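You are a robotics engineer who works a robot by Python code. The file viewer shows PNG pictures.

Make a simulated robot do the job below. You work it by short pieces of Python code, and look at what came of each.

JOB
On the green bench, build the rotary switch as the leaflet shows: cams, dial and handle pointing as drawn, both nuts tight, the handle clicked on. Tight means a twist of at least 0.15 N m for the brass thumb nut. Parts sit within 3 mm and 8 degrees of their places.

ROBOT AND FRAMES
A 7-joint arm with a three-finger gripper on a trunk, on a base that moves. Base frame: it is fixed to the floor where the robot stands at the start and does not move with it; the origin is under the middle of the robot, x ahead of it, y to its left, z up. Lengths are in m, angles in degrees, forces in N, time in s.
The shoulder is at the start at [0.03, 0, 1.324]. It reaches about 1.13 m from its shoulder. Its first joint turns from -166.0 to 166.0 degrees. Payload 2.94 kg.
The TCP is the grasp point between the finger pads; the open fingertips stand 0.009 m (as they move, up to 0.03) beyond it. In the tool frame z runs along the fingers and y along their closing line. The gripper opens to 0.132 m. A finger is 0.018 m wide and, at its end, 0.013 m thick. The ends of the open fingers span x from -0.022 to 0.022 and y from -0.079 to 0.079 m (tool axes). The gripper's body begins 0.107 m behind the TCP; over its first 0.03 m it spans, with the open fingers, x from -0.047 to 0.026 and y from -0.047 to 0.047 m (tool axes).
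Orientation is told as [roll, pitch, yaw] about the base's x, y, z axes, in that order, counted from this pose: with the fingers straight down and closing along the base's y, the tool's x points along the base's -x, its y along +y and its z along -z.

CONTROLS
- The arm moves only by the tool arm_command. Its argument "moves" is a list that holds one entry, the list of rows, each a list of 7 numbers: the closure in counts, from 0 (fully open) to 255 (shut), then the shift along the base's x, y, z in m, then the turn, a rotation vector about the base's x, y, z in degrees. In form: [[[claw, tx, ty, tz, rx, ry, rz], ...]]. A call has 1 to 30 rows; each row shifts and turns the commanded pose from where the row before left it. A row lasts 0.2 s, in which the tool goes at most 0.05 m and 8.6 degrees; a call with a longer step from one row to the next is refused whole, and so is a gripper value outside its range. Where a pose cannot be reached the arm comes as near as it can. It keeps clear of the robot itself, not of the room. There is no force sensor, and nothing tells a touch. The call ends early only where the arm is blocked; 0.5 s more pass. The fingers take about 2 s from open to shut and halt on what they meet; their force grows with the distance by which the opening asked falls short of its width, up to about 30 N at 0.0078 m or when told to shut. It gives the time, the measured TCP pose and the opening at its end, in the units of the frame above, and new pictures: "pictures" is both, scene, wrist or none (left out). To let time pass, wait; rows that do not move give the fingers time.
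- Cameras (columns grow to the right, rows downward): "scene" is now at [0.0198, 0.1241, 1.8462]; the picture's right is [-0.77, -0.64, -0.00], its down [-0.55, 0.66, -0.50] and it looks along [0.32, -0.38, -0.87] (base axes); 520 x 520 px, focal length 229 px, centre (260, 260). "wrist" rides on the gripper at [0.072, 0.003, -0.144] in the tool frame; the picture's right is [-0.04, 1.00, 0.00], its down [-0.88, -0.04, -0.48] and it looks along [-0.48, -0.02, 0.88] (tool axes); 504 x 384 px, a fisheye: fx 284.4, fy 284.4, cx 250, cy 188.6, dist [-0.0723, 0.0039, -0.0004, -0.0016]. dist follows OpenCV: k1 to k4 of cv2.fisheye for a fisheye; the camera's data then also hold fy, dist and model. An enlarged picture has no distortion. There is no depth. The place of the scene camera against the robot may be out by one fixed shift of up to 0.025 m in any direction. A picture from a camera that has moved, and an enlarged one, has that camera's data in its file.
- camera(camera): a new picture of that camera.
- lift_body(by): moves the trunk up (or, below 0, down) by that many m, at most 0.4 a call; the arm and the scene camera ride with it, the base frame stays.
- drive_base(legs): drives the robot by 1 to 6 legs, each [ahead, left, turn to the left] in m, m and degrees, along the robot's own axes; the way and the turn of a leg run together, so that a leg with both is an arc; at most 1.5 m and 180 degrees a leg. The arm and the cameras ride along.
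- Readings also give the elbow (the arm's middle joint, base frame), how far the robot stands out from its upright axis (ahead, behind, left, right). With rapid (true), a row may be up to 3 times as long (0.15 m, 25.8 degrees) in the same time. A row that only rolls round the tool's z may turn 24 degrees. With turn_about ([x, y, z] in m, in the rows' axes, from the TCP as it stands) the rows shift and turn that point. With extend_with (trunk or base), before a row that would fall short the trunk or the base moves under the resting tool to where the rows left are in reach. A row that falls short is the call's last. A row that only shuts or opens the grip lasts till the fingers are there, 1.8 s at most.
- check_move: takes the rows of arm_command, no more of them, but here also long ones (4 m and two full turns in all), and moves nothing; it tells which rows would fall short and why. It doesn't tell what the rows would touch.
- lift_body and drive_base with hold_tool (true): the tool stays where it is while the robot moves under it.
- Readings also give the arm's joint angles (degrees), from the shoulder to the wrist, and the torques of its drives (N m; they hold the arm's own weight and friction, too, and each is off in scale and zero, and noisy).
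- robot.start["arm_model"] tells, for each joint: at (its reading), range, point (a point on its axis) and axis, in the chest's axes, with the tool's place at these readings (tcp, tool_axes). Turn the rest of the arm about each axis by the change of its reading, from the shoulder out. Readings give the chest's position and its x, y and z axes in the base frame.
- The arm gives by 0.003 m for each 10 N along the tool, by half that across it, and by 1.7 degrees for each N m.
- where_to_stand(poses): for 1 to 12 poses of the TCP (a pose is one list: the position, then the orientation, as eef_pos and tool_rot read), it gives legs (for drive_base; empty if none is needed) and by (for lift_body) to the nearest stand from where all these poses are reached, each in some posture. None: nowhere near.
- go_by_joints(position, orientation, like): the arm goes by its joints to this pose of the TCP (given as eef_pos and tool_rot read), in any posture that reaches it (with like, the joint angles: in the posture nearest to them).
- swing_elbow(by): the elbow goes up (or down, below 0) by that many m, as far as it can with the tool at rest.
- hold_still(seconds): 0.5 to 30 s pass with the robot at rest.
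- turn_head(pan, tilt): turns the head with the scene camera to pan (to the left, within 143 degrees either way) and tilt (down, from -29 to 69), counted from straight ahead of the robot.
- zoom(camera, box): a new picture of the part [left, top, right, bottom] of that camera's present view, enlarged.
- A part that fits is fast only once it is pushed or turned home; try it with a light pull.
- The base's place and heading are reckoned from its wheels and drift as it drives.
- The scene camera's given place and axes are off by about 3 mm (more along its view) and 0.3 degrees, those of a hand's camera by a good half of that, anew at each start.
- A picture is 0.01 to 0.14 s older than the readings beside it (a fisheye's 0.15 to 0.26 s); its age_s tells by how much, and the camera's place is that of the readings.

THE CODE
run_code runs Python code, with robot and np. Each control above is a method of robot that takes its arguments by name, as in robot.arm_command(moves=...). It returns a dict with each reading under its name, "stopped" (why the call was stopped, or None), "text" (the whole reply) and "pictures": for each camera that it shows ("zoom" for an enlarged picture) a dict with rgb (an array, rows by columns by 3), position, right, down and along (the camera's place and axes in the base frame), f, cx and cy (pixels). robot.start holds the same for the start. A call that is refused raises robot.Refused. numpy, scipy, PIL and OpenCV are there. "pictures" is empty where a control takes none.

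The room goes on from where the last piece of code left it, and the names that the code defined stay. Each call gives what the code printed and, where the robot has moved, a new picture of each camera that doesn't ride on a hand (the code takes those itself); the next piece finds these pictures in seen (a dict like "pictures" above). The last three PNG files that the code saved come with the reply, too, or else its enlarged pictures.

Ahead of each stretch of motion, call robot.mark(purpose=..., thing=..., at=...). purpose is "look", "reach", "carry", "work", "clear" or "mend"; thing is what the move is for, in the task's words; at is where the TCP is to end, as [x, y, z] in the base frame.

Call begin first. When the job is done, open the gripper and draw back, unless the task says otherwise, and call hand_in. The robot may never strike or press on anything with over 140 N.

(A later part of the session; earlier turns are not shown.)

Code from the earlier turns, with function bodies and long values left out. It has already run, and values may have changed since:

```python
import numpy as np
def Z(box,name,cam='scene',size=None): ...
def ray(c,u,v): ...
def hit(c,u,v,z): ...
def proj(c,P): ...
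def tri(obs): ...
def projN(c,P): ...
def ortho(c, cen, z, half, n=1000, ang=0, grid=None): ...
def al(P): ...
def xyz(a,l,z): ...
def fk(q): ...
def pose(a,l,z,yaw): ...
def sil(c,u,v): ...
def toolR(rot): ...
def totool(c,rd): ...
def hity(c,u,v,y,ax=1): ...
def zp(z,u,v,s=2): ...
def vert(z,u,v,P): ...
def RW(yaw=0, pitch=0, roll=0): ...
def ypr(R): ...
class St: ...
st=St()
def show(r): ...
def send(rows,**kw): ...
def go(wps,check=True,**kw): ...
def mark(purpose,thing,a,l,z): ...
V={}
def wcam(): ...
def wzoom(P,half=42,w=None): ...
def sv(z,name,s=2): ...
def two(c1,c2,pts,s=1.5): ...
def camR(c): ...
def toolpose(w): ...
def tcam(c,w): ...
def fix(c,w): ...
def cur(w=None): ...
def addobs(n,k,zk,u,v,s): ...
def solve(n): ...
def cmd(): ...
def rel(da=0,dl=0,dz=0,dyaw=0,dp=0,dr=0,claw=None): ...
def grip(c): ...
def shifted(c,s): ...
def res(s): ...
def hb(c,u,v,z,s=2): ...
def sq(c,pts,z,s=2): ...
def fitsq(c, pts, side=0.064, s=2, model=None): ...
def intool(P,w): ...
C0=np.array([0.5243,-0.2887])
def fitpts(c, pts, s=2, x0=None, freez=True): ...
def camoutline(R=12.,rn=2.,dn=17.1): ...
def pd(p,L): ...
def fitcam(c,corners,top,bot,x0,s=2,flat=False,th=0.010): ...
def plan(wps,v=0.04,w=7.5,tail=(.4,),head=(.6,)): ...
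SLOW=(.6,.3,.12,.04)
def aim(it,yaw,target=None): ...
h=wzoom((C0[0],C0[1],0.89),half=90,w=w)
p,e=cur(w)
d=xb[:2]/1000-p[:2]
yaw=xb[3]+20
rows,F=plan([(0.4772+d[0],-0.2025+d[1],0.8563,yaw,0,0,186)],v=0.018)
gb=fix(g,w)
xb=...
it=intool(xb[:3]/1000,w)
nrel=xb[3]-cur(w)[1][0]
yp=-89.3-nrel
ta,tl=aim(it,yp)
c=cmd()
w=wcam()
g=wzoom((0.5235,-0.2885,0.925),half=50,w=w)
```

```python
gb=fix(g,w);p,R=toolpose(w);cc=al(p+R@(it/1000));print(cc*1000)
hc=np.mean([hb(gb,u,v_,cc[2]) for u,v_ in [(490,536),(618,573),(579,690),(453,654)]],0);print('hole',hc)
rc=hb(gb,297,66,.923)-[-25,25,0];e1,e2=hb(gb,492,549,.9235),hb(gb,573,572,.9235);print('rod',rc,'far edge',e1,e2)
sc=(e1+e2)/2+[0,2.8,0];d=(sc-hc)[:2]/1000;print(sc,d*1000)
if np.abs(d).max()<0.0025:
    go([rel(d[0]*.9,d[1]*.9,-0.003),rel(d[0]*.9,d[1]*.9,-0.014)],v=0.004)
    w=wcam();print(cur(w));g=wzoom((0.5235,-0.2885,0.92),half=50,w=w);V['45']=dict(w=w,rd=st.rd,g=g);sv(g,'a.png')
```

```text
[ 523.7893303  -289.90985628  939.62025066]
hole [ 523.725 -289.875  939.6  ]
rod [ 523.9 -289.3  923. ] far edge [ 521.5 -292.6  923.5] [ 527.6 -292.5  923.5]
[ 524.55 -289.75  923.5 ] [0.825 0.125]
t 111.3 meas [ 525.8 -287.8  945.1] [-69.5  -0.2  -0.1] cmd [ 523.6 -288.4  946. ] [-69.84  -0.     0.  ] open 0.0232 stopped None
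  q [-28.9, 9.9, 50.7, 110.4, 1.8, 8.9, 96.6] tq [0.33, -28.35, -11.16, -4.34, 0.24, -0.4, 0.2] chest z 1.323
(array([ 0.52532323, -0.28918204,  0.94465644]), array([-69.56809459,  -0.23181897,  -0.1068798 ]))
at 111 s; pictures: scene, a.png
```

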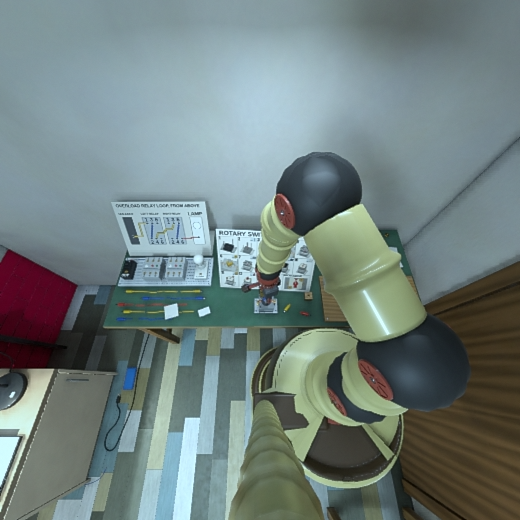

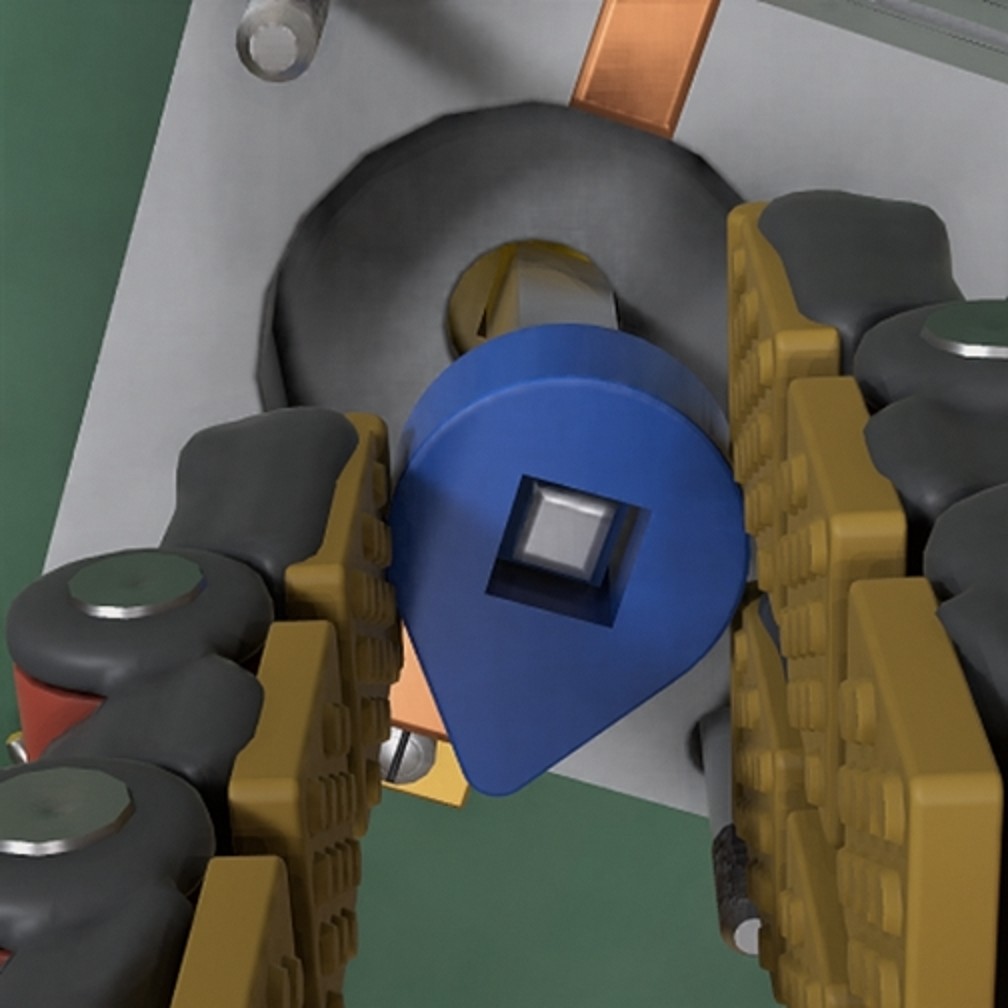

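```python
rows,F=plan([rel(-0.001,0.0002,-0.0208)],v=0.01);send(rows)
mark('clear','blue cam',0.5226,-0.2882,0.97)
grip(192)
w=wcam();print(cur(w));g=wzoom((0.5235,-0.2885,0.895),half=75,w=w);V['46']=dict(w=w,rd=st.rd,g=g);sv(g,'a.png')
```

```text
t 112.4 meas [ 523.4 -288.6  925. ] [-69.6  -0.2  -0.2] cmd [ 522.6 -288.2  925.2] [-69.84  -0.     0.  ] open 0.0232 stopped None
  q [-29.0, 12.4, 52.1, 108.6, 2.3, 6.8, 96.1] tq [1.8, -28.73, -11.57, -3.11, 0.28, -0.57, -0.03] chest z 1.3226
t 113.1 meas [ 523.3 -288.7  924.7] [-69.5  -0.2  -0.2] cmd [ 522.6 -288.2  925.2] [-69.84  -0.     0.  ] open 0.0326 stopped None
  q [-29.0, 12.5, 52.1, 108.6, 2.1, 6.8, 96.4] tq [1.59, -29.11, -11.26, -3.61, 0.23, -0.36, 0.22] chest z 1.3227
(array([ 0.52249081, -0.28939561,  0.92501155]), array([-69.62400017,  -0.19292721,  -0.19109847]))
at 113 s; pictures: scene, a.png
```

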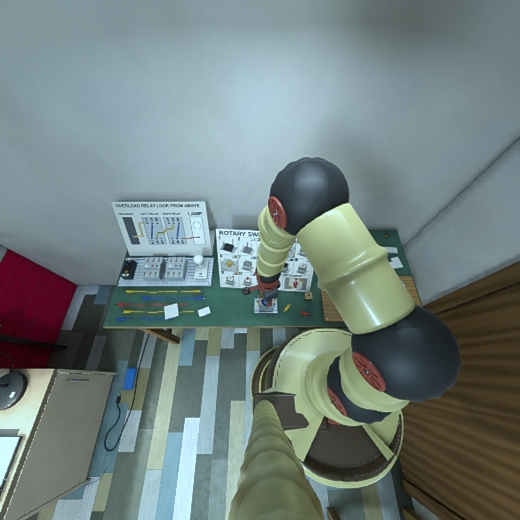

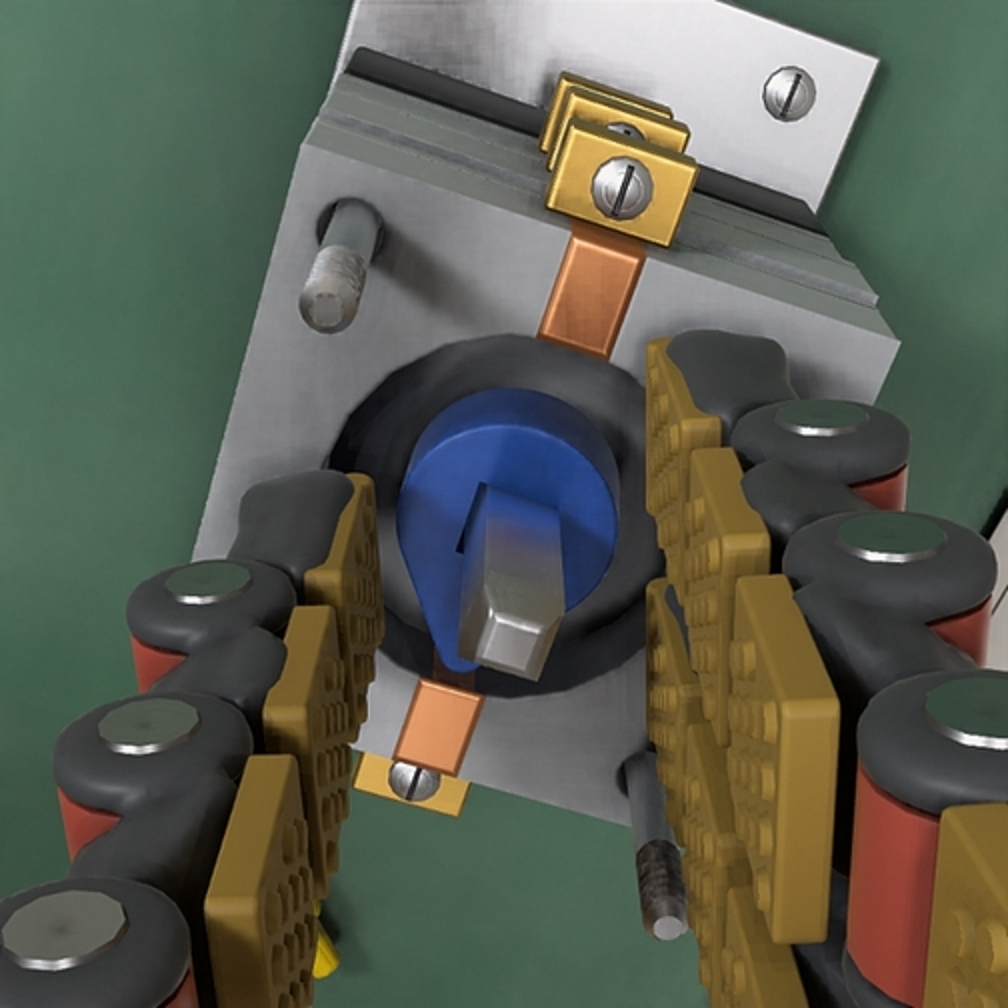

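```python
fitcam(fix(g,w),[(481,482),(456,551),(558,507)],[(398,520),(618,520),(508,424),(435,452),(585,452),(415,590),(595,585),(455,672)],[(508,389),(460,400),(560,402)],[524,-288,891,-90,0,0],flat=True)
fitsq(fix(g,w),[(900,342),(301,145),(172,700)][:2]+[(0,0)][:0]+[(172,700)]) if False else None
cv_=fix(V['25']['cov'],V['25']['w']);print([hb(cv_,u,v_,.833,1.5) for u,v_ in [(288,142),(651,293),(341,411)]],vert(cv_,250*2/1.5,125*2/1.5,hit(*zp(cv_,288,142,1.5),.833)))
c=cmd()
mark('reach','black cover',0.863,-0.305,0.854)
wps=[(c[0],c[1],0.97,c[3],0,0,192),(0.555,-0.29,1.08,-78,0,0,160),(0.67,-0.296,1.165,-88,0,0,125),(0.805,-0.302,1.165,-97,0,0,102),(0.858,-0.305,1.075,-100,0,0,102),(0.862,-0.305,0.91,-100,0,0,102)]
go(wps,v=0.043,tail=(.6,.3,.1));print(st.chk,st.rd['stands out'])
w=wcam();print(cur(w));g=wzoom((0.863,-0.305,0.833),half=70,w=w);V['47']=dict(w=w,rd=st.rd,g=g);sv(g,'a.png');sv(w,'b.png')
```

```text
cam [ 5.2225e+02 -2.9060e+02  8.9232e+02 -9.0990e+01  4.0000e-02 -1.0000e-02] rms 1.01
[array([ 827. , -330.4,  833. ]), array([ 838.9, -266.4,  833. ]), array([ 864.7, -304.2,  833. ])] [ 0.8269 -0.3304  0.8212]
t 117.6 meas [ 862.5 -307.1  909.6] [-99.8   0.2  -0.2] cmd [ 862. -305.  910.] [-100.   -0.    0.] open 0.0797 stopped None
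  q [-13.6, 46.6, 29.6, 67.3, 0.0, 36.4, 113.4] tq [1.19, -52.0, -15.78, -12.95, 0.22, -0.46, 0.05] chest z 1.323
every row is in reach [0.75, 0.286, 0.275, 0.27]
(array([ 0.86240487, -0.30615786,  0.9095442 ]), array([-99.77572501,   0.14295019,  -0.28602234]))
at 118 s; pictures: scene, a.png, b.png
```

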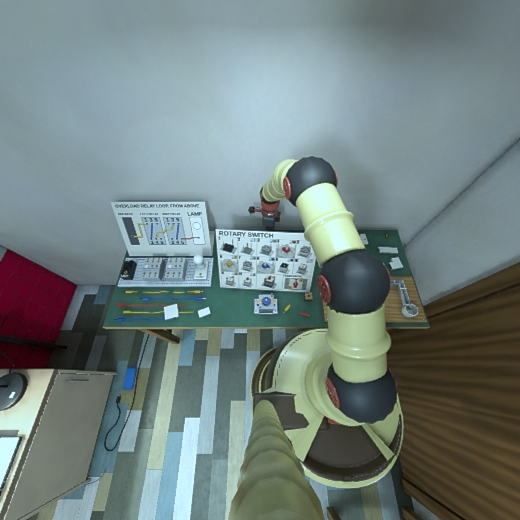

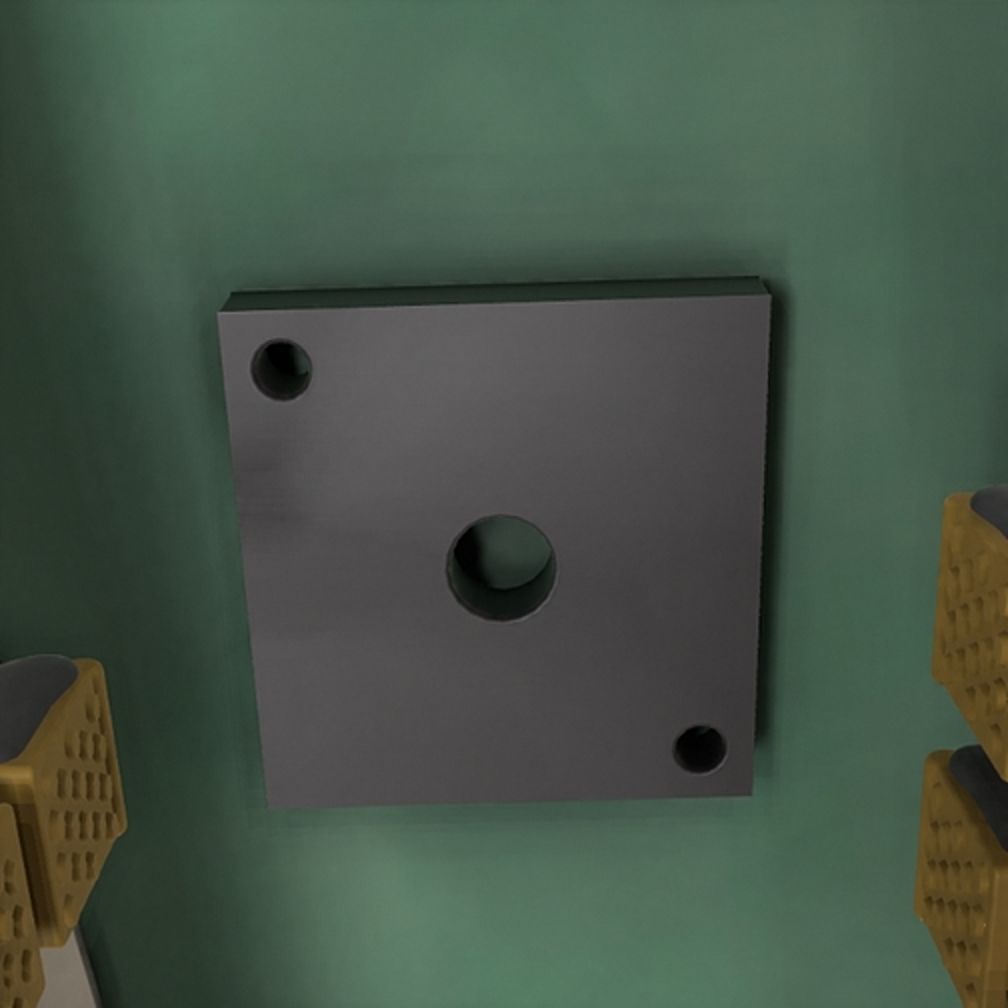

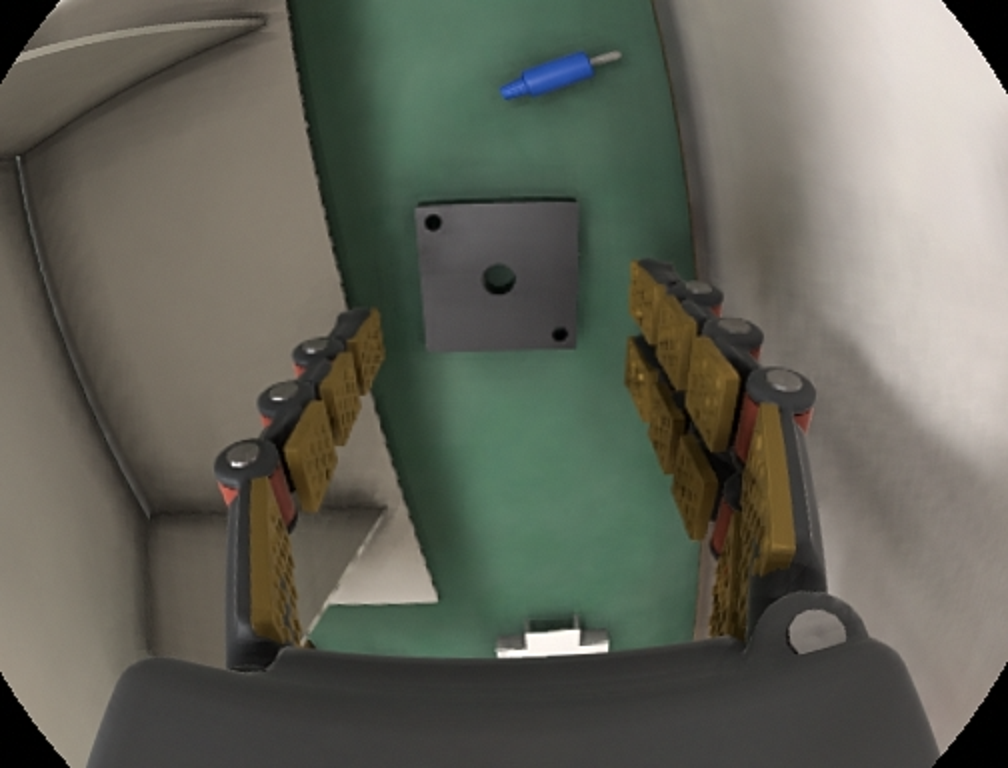

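```python
gb=fix(g,w);x=fitsq(gb,[(218,312),(771,293),(752,795),(268,808)]);print(intool(x,w),vert(gb,232,292,hit(*zp(gb,218,312),x[2])),vert(gb,759,277,hit(*zp(gb,771,293),x[2])))
ang=(np.degrees(x[3])+45)%90-45;p,e=cur(w);d=x[:2]-p[:2]
rows,F=plan([(0.862+d[0],-0.305+d[1]-0.0005,0.8548,-90.2+ang,0,0,108)],v=0.02);send(rows+[[160,0,0,0,0,0,0]]);st.yaw=F[-1][3]
w=wcam();print(cur(w),st.rd['stands out']);g=wzoom((x[0],x[1],0.833),half=85,w=w);V['48']=dict(w=w,rd=st.rd,g=g);sv(g,'a.png')
```

```text
square [ 859.92 -307.38  835.59] ang -10.42 res px 0.47
[-1.44342447 -1.8736673  73.96554692] [ 0.8343 -0.2702  0.8236] [ 0.897  -0.2817  0.8251]
t 119.8 meas [ 860.5 -307.9  854.1] [-1.004e+02 -2.000e-01 -1.000e-01] cmd [ 859.5 -306.7  854.8] [-100.62   -0.      0.  ] open 0.0636 stopped None
  q [-13.5, 51.8, 30.5, 64.4, 0.5, 32.8, 113.3] tq [2.24, -51.52, -15.71, -11.4, 0.1, -0.39, 0.06] chest z 1.3229
(array([ 0.85992865, -0.30864229,  0.85394307]), array([-1.00338088e+02, -3.19583643e-01, -6.14692671e-02])) [0.743, 0.286, 0.275, 0.27]
at 120 s; pictures: scene, a.png
```

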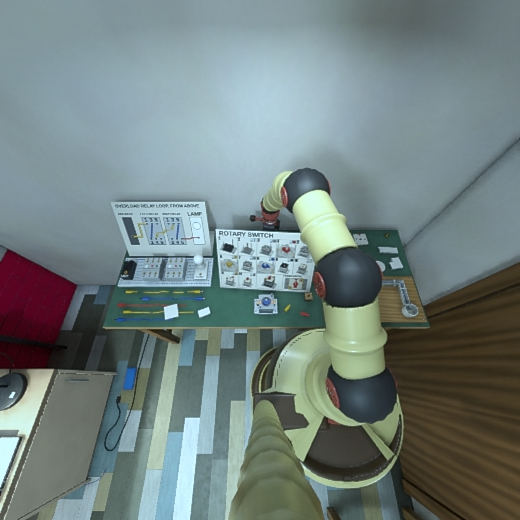

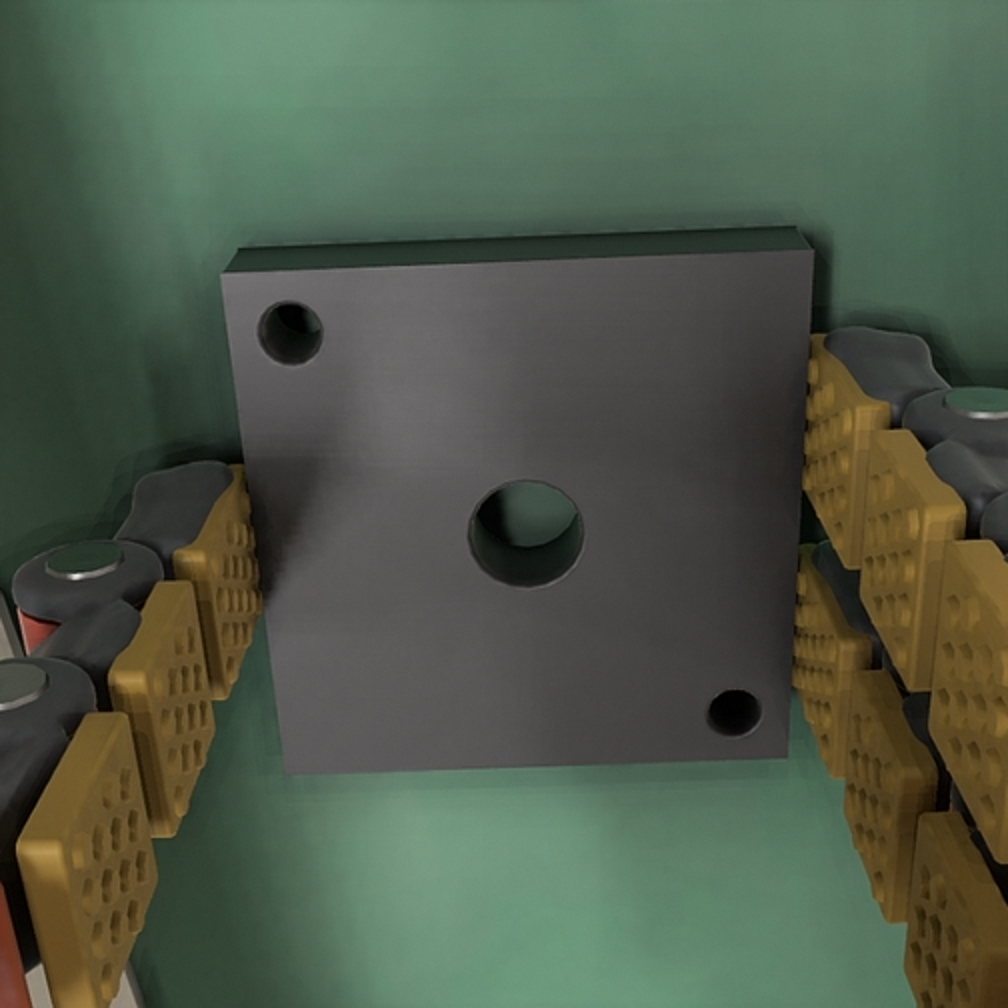

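```python
x=fitsq(fix(g,w),[(220,275),(814,250),(788,757),(286,774)]);it=intool(x,w);arel=(np.degrees(x[3])-cur(w)[1][0]+45)%90-45;print(it,arel)
yp=-90.2-arel;ta,tl=aim(it,yp,(0.5230,-0.2890));print(ta,tl,yp)
mark('carry','black cover',ta,tl,0.923)
c=cmd()
wps=[(c[0],c[1],0.92,c[3],0,0,160),(0.856,-0.305,1.07,-100,0,0,160),(0.805,-0.302,1.165,-98,0,0,160),(0.67,-0.296,1.165,-95,0,0,160),(0.55,-0.29,1.08,-91,0,0,160),(ta,tl,1.0,yp,0,0,160),(ta,tl,0.959,yp,0,0,160)]
go(wps,v=0.045,tail=SLOW);print(st.chk)
w=wcam();print(cur(w));h=wzoom((C0[0],C0[1]+0.018,0.915),half=62,w=w);V['49']=dict(w=w,rd=st.rd,h=h);sv(h,'b.png')
```

```text
square [ 859.96 -308.32  834.73] ang -10.42 res px 0.36
[ 2.15866484e-01 -1.03409637e-02  1.92190355e+01] -0.07901572315967087
0.5230098851229469 -0.2892158878388697 -90.12098427684033
t 124.2 meas [ 521.5 -290.3  959. ] [-89.9  -0.2  -0.2] cmd [ 523.  -289.2  959. ] [-90.12  -0.     0.  ] open 0.0636 stopped None
  q [-28.8, 7.5, 50.6, 111.4, 1.5, 10.3, 117.2] tq [2.4, -27.15, -11.62, -5.54, 0.36, -0.42, 0.23] chest z 1.3236
every row is in reach
(array([ 0.52165119, -0.29021647,  0.96015443]), array([-89.93121581,  -0.15687702,  -0.15714277]))
at 124 s; pictures: scene, b.png
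```

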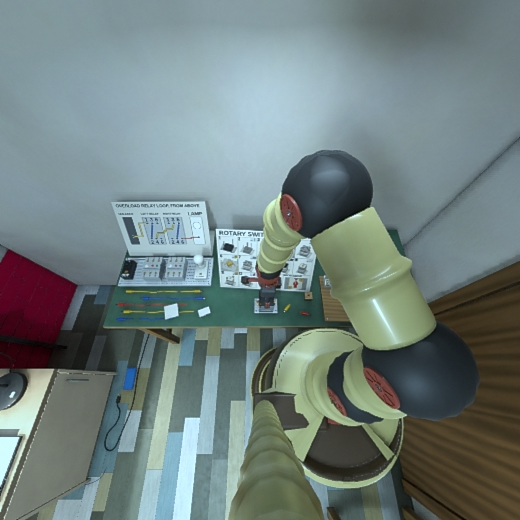

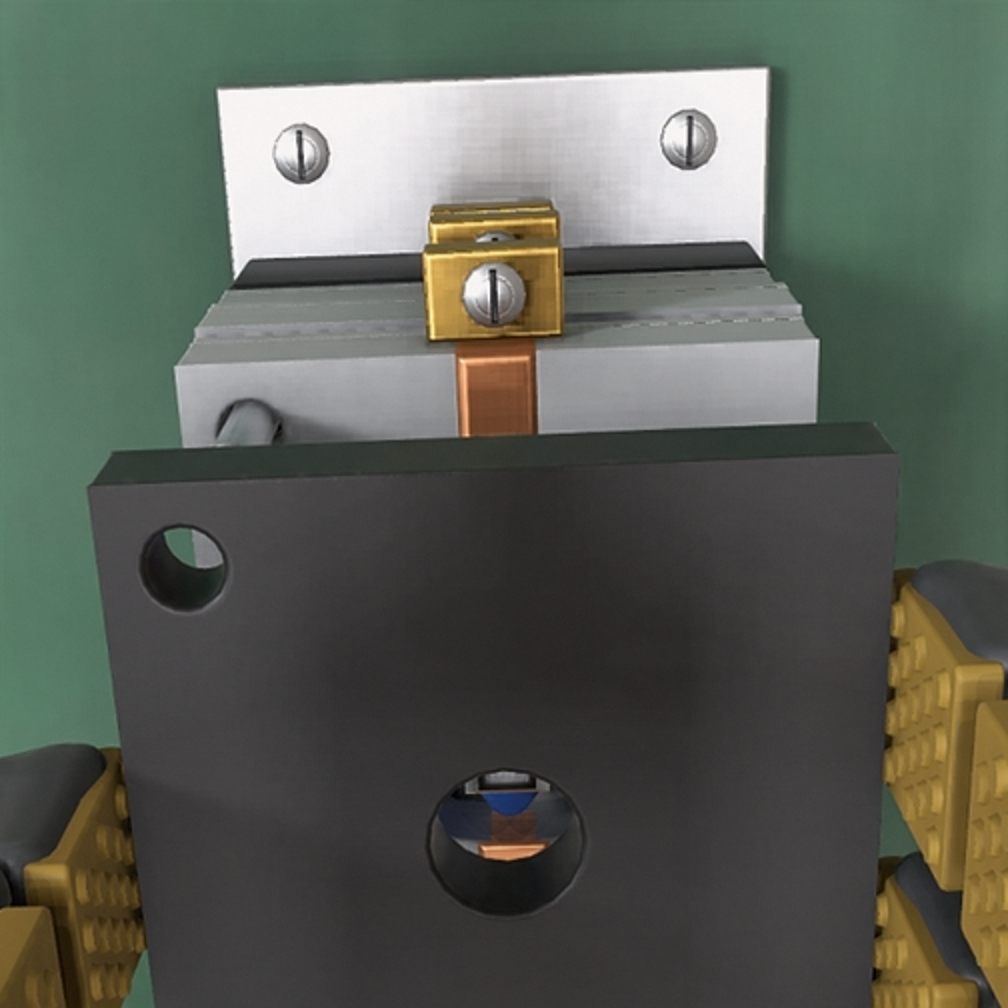

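```python
hh=fix(h,w);p,R=toolpose(w)
Wc=al(p+R@(it/1000));print('cover',Wc*1000, hb(hh,87,487,Wc[2]),hb(hh,898,455,Wc[2]))
b=fitpts(hh,[(216,90,(-34,52,-20)),(770,67,(34,52,-20))],freez=False)
print('w3',hb(hh,174,367,.893),hb(hh,819,338,.893),'spindle far edge',hb(hh,508,789,.9235),'rod',hb(hh,249,428,.893)-[-25,25,0])
d=b[:2]-Wc[:2];print(d*1000)
if np.abs(d).max()<0.002:
    go([rel(d[0]*.8,d[1]*.8,-0.003),rel(d[0]*.8,d[1]*.8,-0.014)],v=0.004)
    w=wcam();print(cur(w));h=wzoom((C0[0],C0[1],0.92),half=90,w=w);V['50']=dict(w=w,rd=st.rd,h=h);sv(h,'b.png')
```

```text
cover [ 521.58781681 -289.94805927  940.93615811] [ 489.6 -257.9  940.9] [ 553.5 -258.   940.9]
base [ 522.12 -289.65  845.5 ] ang -0.2 res [ 0.5 -0.  -0.5 -0.   0. ]
w3 [ 489.9 -257.9  893. ] [ 553.9 -257.7  893. ] spindle far edge [ 521.7 -291.9  923.5] rod [ 521.8 -289.2  893. ]
[0.53465032 0.30086058]
t 125.6 meas [ 522.5 -289.3  945. ] [-89.9  -0.2  -0.2] cmd [ 523.4 -289.   945. ] [-90.12  -0.     0.  ] open 0.0636 stopped None
  q [-28.9, 9.3, 51.6, 110.2, 1.7, 8.8, 117.0] tq [1.47, -27.45, -11.94, -4.55, 0.26, -0.41, 0.18] chest z 1.3236
(array([ 0.52219774, -0.29010084,  0.94498092]), array([-89.89848938,  -0.21914386,  -0.22204901]))
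at 126 s; pictures: scene, b.png
```

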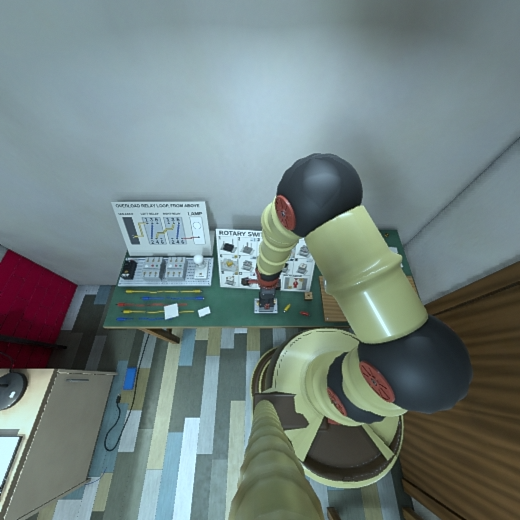

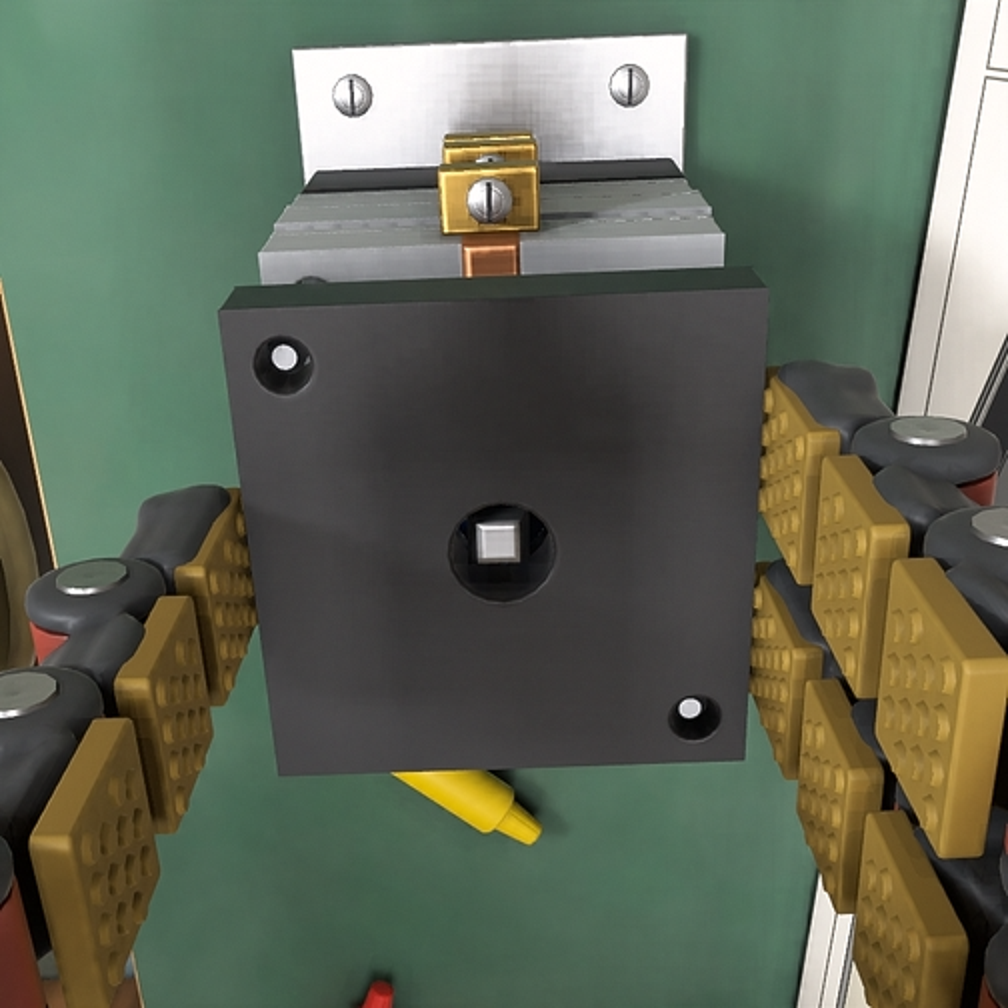

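```python
go([rel(-0.0002,0,-0.023)],v=0.01,tail=(.5,.2))
w=wcam();print(cur(w));h=wzoom((C0[0],C0[1],0.905),half=90,w=w);V['51']=dict(w=w,rd=st.rd,h=h);sv(h,'b.png')
z=V['11'];wb=fix(z['w'],z['w']);print([hb(wb,u,v_,.831) for u,v_ in [(279,290),(362,276),(353,287)]])
wb=fix(V['12']['w'],V['12']['w']);print([hb(wb,u,v_,.831) for u,v_ in [(462,447),(384,523),(374,378),(365,452)]])
```

```text
t 126.7 meas [ 525.  -290.   924.3] [-89.9  -0.2  -0.1] cmd [ 523.2 -289.   922. ] [-90.12  -0.     0.  ] open 0.0636 stopped None
  q [-28.8, 12.2, 52.9, 108.1, 2.1, 6.6, 116.6] tq [1.67, -24.48, -11.34, -4.26, 0.14, -0.37, 0.24] chest z 1.3231
(array([ 0.52363212, -0.28968073,  0.92345369]), array([-8.98531909e+01, -2.30311533e-01, -4.07522652e-02]))
[array([ 849.4, -827.8,  831. ]), array([ 844.5, -761.9,  831. ]), array([ 852.2, -769.6,  831. ])]
[array([ 907.7, -760.1,  831. ]), array([ 910.5, -823.5,  831. ]), array([ 857.5, -759.7,  831. ]), array([ 877.5, -793.7,  831. ])]
at 127 s; pictures: scene, b.png
```

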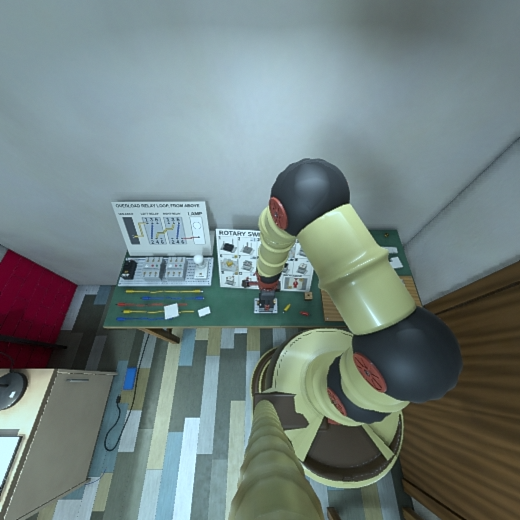

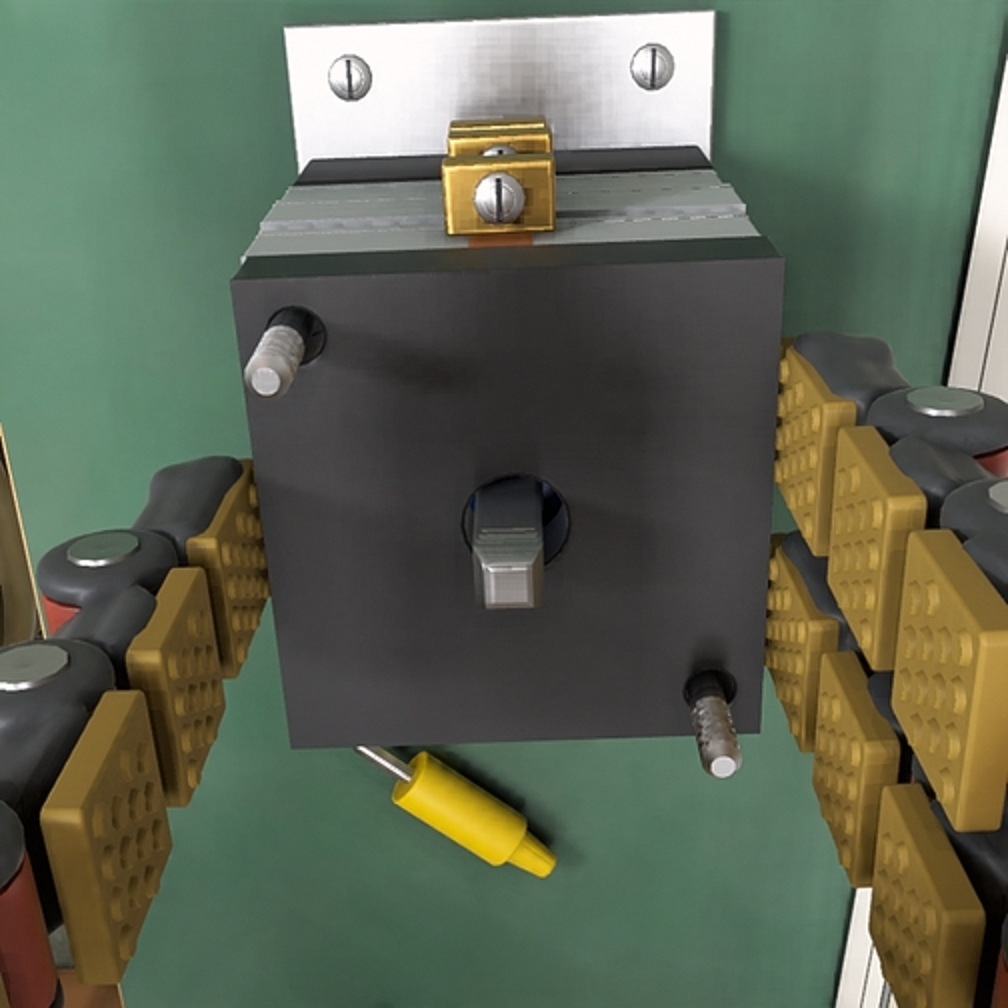

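```python
mark('clear','black cover',C0[0],C0[1],0.97)
grip(108)
c=cmd()
mark('reach','dial',0.878,-0.7935,0.853)
wps=[(c[0],c[1],0.968,c[3],0,0,108),(0.53,-0.34,1.0,-90,0,0,106),(0.58,-0.58,1.01,-89,0,0,104),(0.78,-0.76,0.99,-87,0,0,102),(0.868,-0.792,0.94,-86.5,0,0,102),(0.874,-0.7935,0.905,-86.5,0,0,102)]
go(wps,v=0.045,tail=(.6,.3,.1));print(st.chk,st.rd['stands out'])
w=wcam();print(cur(w));g=wzoom((0.878,-0.7935,0.831),half=70,w=w);V['52']=dict(w=w,rd=st.rd,g=g);sv(g,'a.png');sv(w,'b.png')
```

```text
t 127.7 meas [ 524.4 -290.6  922.1] [-89.9  -0.1  -0.1] cmd [ 523.2 -289.   922. ] [-90.12  -0.     0.  ] open 0.0763 stopped None
  q [-28.8, 12.3, 53.0, 108.0, 1.8, 6.5, 116.9] tq [0.55, -28.8, -11.43, -3.84, 0.21, -0.37, 0.16] chest z 1.3224
t 132.9 meas [ 875.5 -794.6  904.6] [-86.6  -0.1  -0.2] cmd [ 874.  -793.5  905. ] [-86.5  -0.    0. ] open 0.0793 stopped None
  q [26.2, 56.8, 24.6, 53.0, -0.1, 45.3, 60.3] tq [1.77, -55.21, -17.33, -15.15, 0.27, -0.26, 0.12] chest z 1.3223
every row is in reach [0.765, 0.286, 0.27, 0.388]
(array([ 0.87492939, -0.79506931,  0.90467176]), array([-8.65571844e+01,  1.52409142e-02, -1.53635780e-01]))
at 133 s; pictures: scene, a.png, b.png
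```

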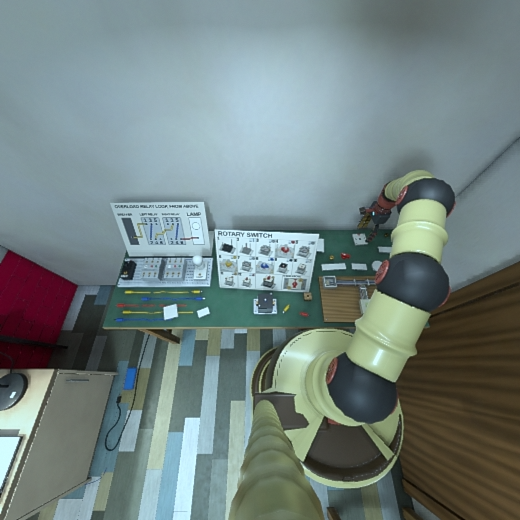

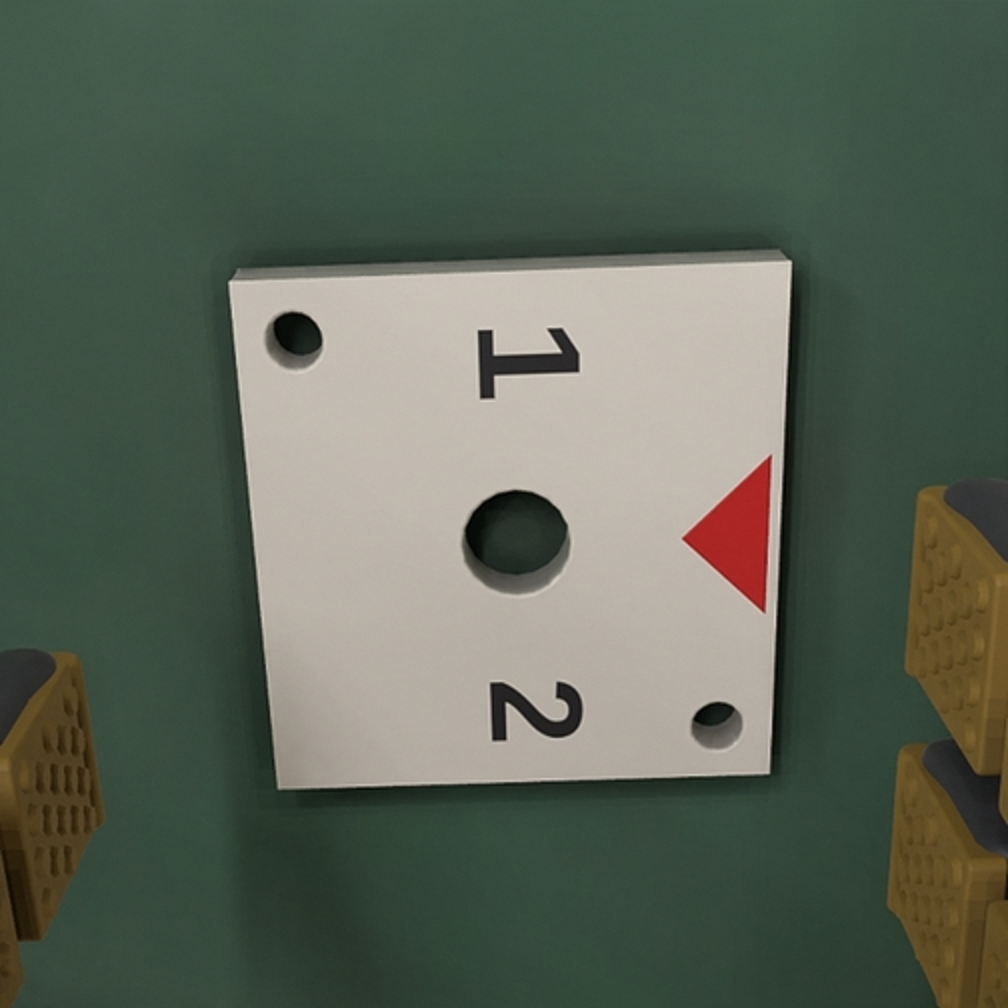

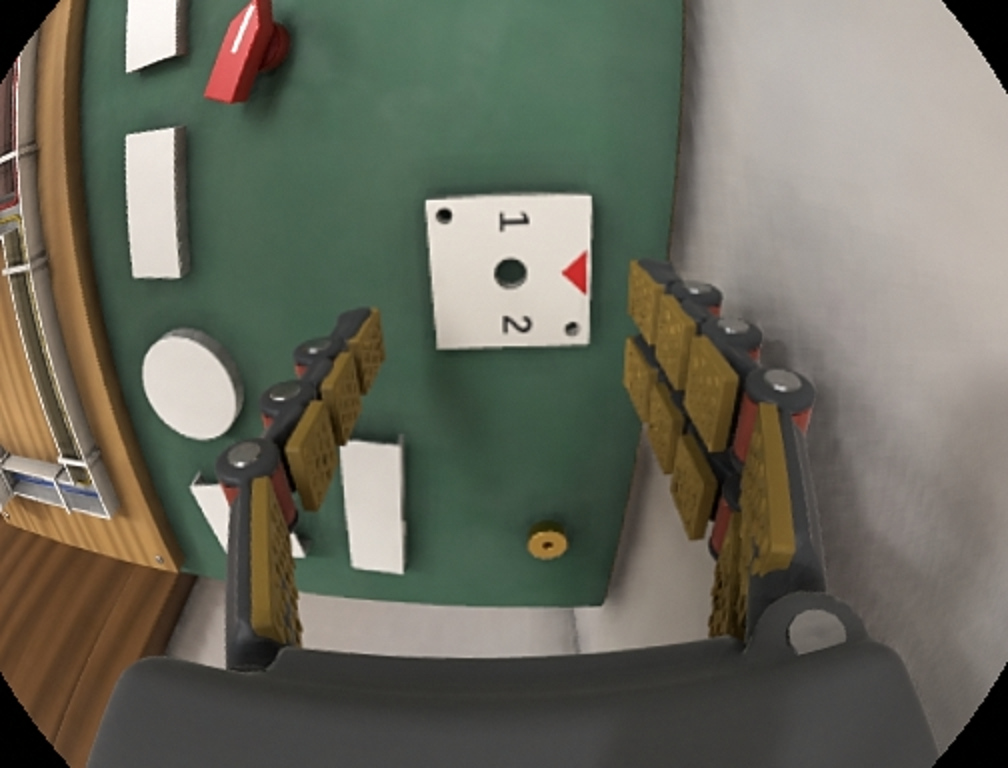

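```python
gb=fix(g,w);x=fitsq(gb,[(228,282),(792,261),(770,773),(278,790)]);print(intool(x,w),vert(gb,237,268,hit(*zp(gb,228,282),x[2])),vert(gb,782,249,hit(*zp(gb,792,261),x[2])))
V['52']['nut']=wzoom((0.903,-0.941,0.83),half=42,w=w);V['52']['han']=wzoom((0.772,-0.692,0.84),half=42,w=w)
sv(V['52']['nut'],'b.png');sv(V['52']['han'],'c.png')
ang=(np.degrees(x[3])+45)%90-45;p,e=cur(w);d=x[:2]-p[:2]
rows,F=plan([(0.874+d[0],-0.7935+d[1]-0.0005,0.8533,-90+ang,0,0,108)],v=0.02);send(rows+[[160,0,0,0,0,0,0]]);st.yaw=F[-1][3]
w=wcam();print(cur(w),st.rd['stands out']);g=wzoom((x[0],x[1],0.831),half=85,w=w);V['53']=dict(w=w,rd=st.rd,g=g);sv(g,'a.png')
```

```text
square [ 877.69 -793.43  833.18] ang 3.11 res px 0.28
[ 1.49341523  3.0423138  71.48363787] [ 0.844  -0.7632  0.8245] [ 0.9079 -0.7598  0.8253]
t 134.7 meas [ 876.2 -793.5  852.1] [-87.1  -0.3   0. ] cmd [ 876.8 -792.4  853.3] [-86.89  -0.     0.  ] open 0.0635 stopped None
  q [26.1, 62.6, 24.3, 49.6, 0.4, 43.4, 60.6] tq [2.07, -56.64, -16.58, -13.69, 0.35, -0.27, 0.14] chest z 1.3222
(array([ 0.875281  , -0.79213515,  0.85245639]), array([-8.70592236e+01, -3.09878992e-01, -7.79145865e-02])) [0.765, 0.286, 0.27, 0.388]
at 135 s; pictures: scene, b.png, c.png, a.png
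```

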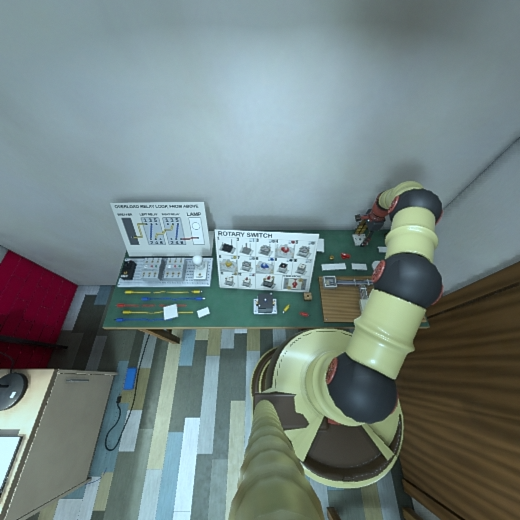

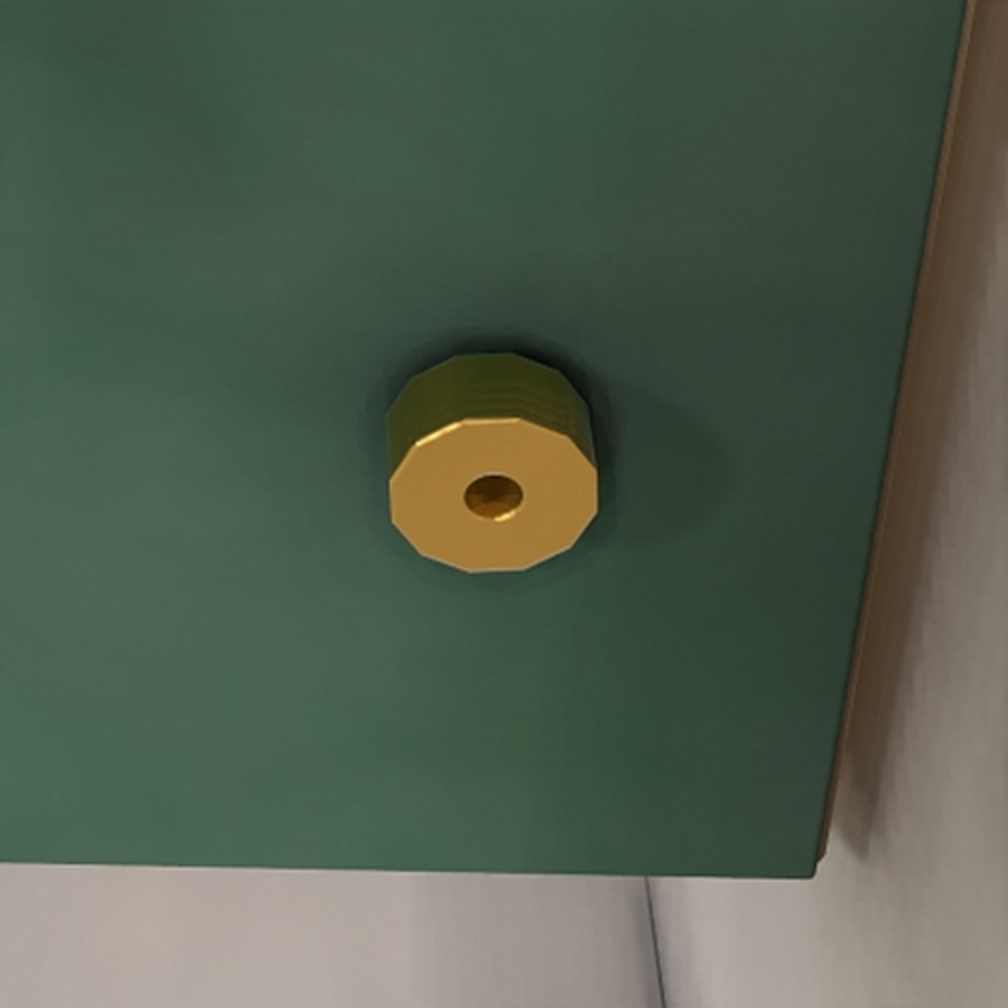

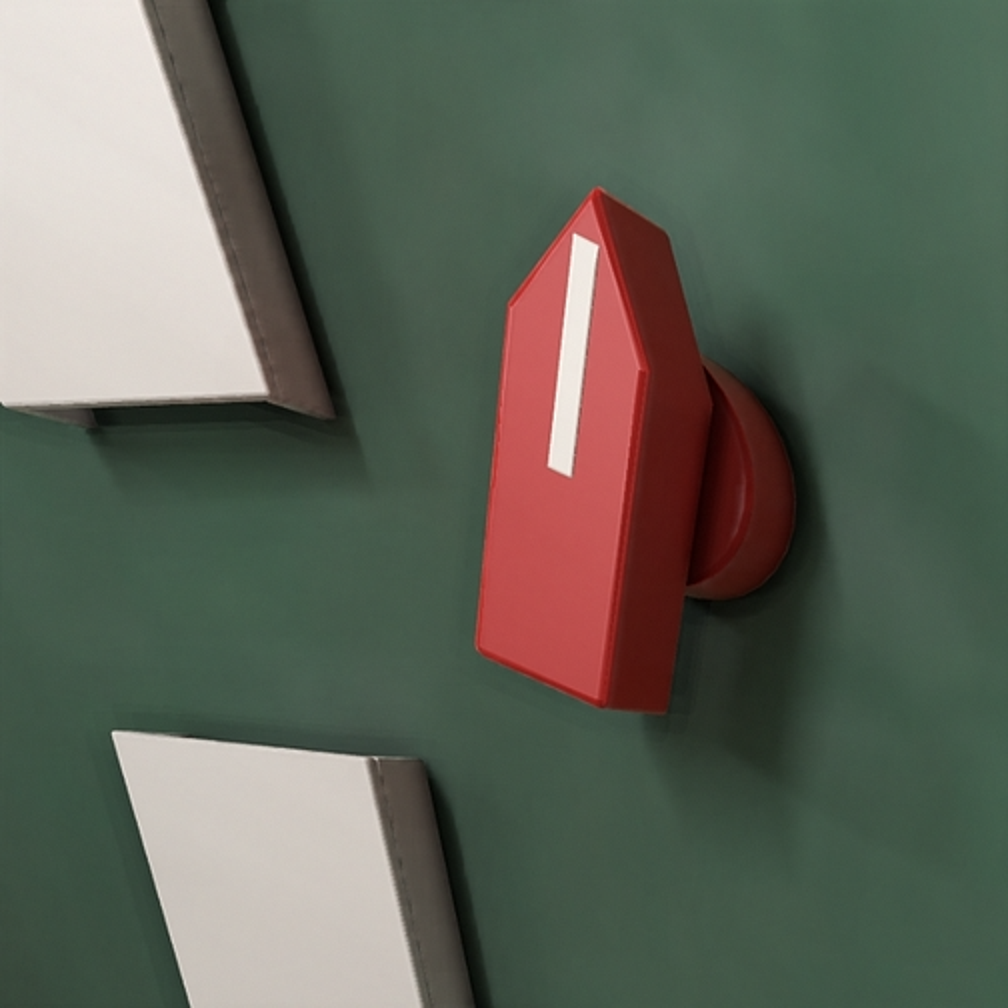

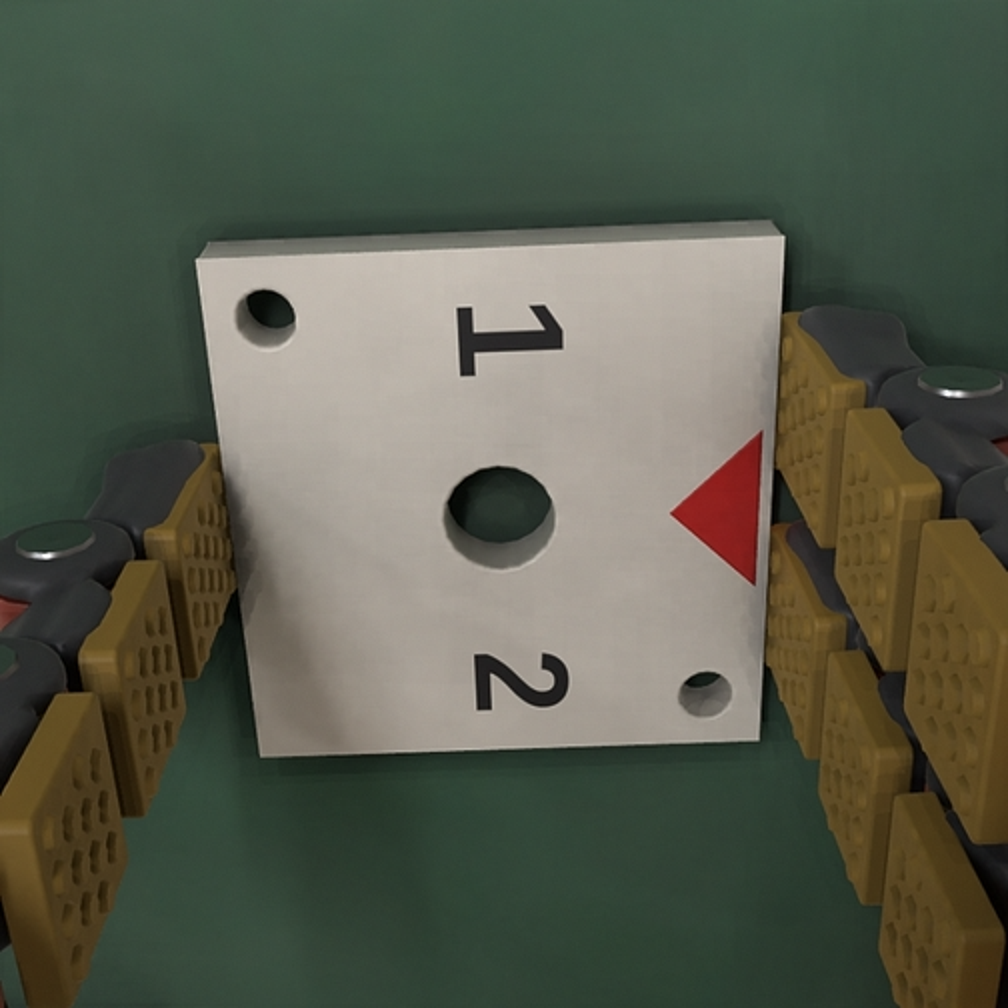

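```python
x=fitsq(fix(g,w),[(195,260),(785,236),(759,740),(260,758)]);it=intool(x,w);arel=(np.degrees(x[3])-cur(w)[1][0]+45)%90-45;print(it,arel)
yp=-90.3-arel;ta,tl=aim(it,yp,(0.5230,-0.2888));print(ta,tl,yp)
mark('carry','dial',ta,tl,0.933)
c=cmd()
wps=[(c[0]-0.003,c[1],0.90,c[3],0,0,160),(0.77,-0.75,0.985,-88,0,0,160),(0.58,-0.58,1.01,-89,0,0,160),(0.527,-0.35,1.005,-90,0,0,160),(ta,tl,0.98,yp,0,0,160),(ta,tl,0.9575,yp,0,0,160)]
go(wps,v=0.045,tail=SLOW);print(st.chk)
w=wcam();print(cur(w));h=wzoom((C0[0],C0[1]+0.018,0.915),half=62,w=w);V['54']=dict(w=w,rd=st.rd,h=h);sv(h,'b.png')
```

```text
square [ 875.21 -792.99  831.94] ang 2.84 res px 0.29
[-0.96345385 -0.08402343 20.50981137] -0.1029420701514141
0.5230873365450261 -0.2878368408352703 -90.19705792984858
t 139.9 meas [ 523.4 -288.1  956.9] [-90.1  -0.1  -0.2] cmd [ 523.1 -287.8  957.5] [-90.2  -0.    0. ] open 0.0635 stopped None
  q [-29.2, 7.6, 51.1, 110.7, 0.8, 10.6, 118.4] tq [1.68, -26.27, -12.35, -5.27, 0.39, -0.39, 0.03] chest z 1.3223
every row is in reach
(array([ 0.52248592, -0.28925548,  0.9569446 ]), array([-9.01681096e+01, -1.54388666e-02, -3.05739135e-01]))
at 140 s; pictures: scene, b.png
```

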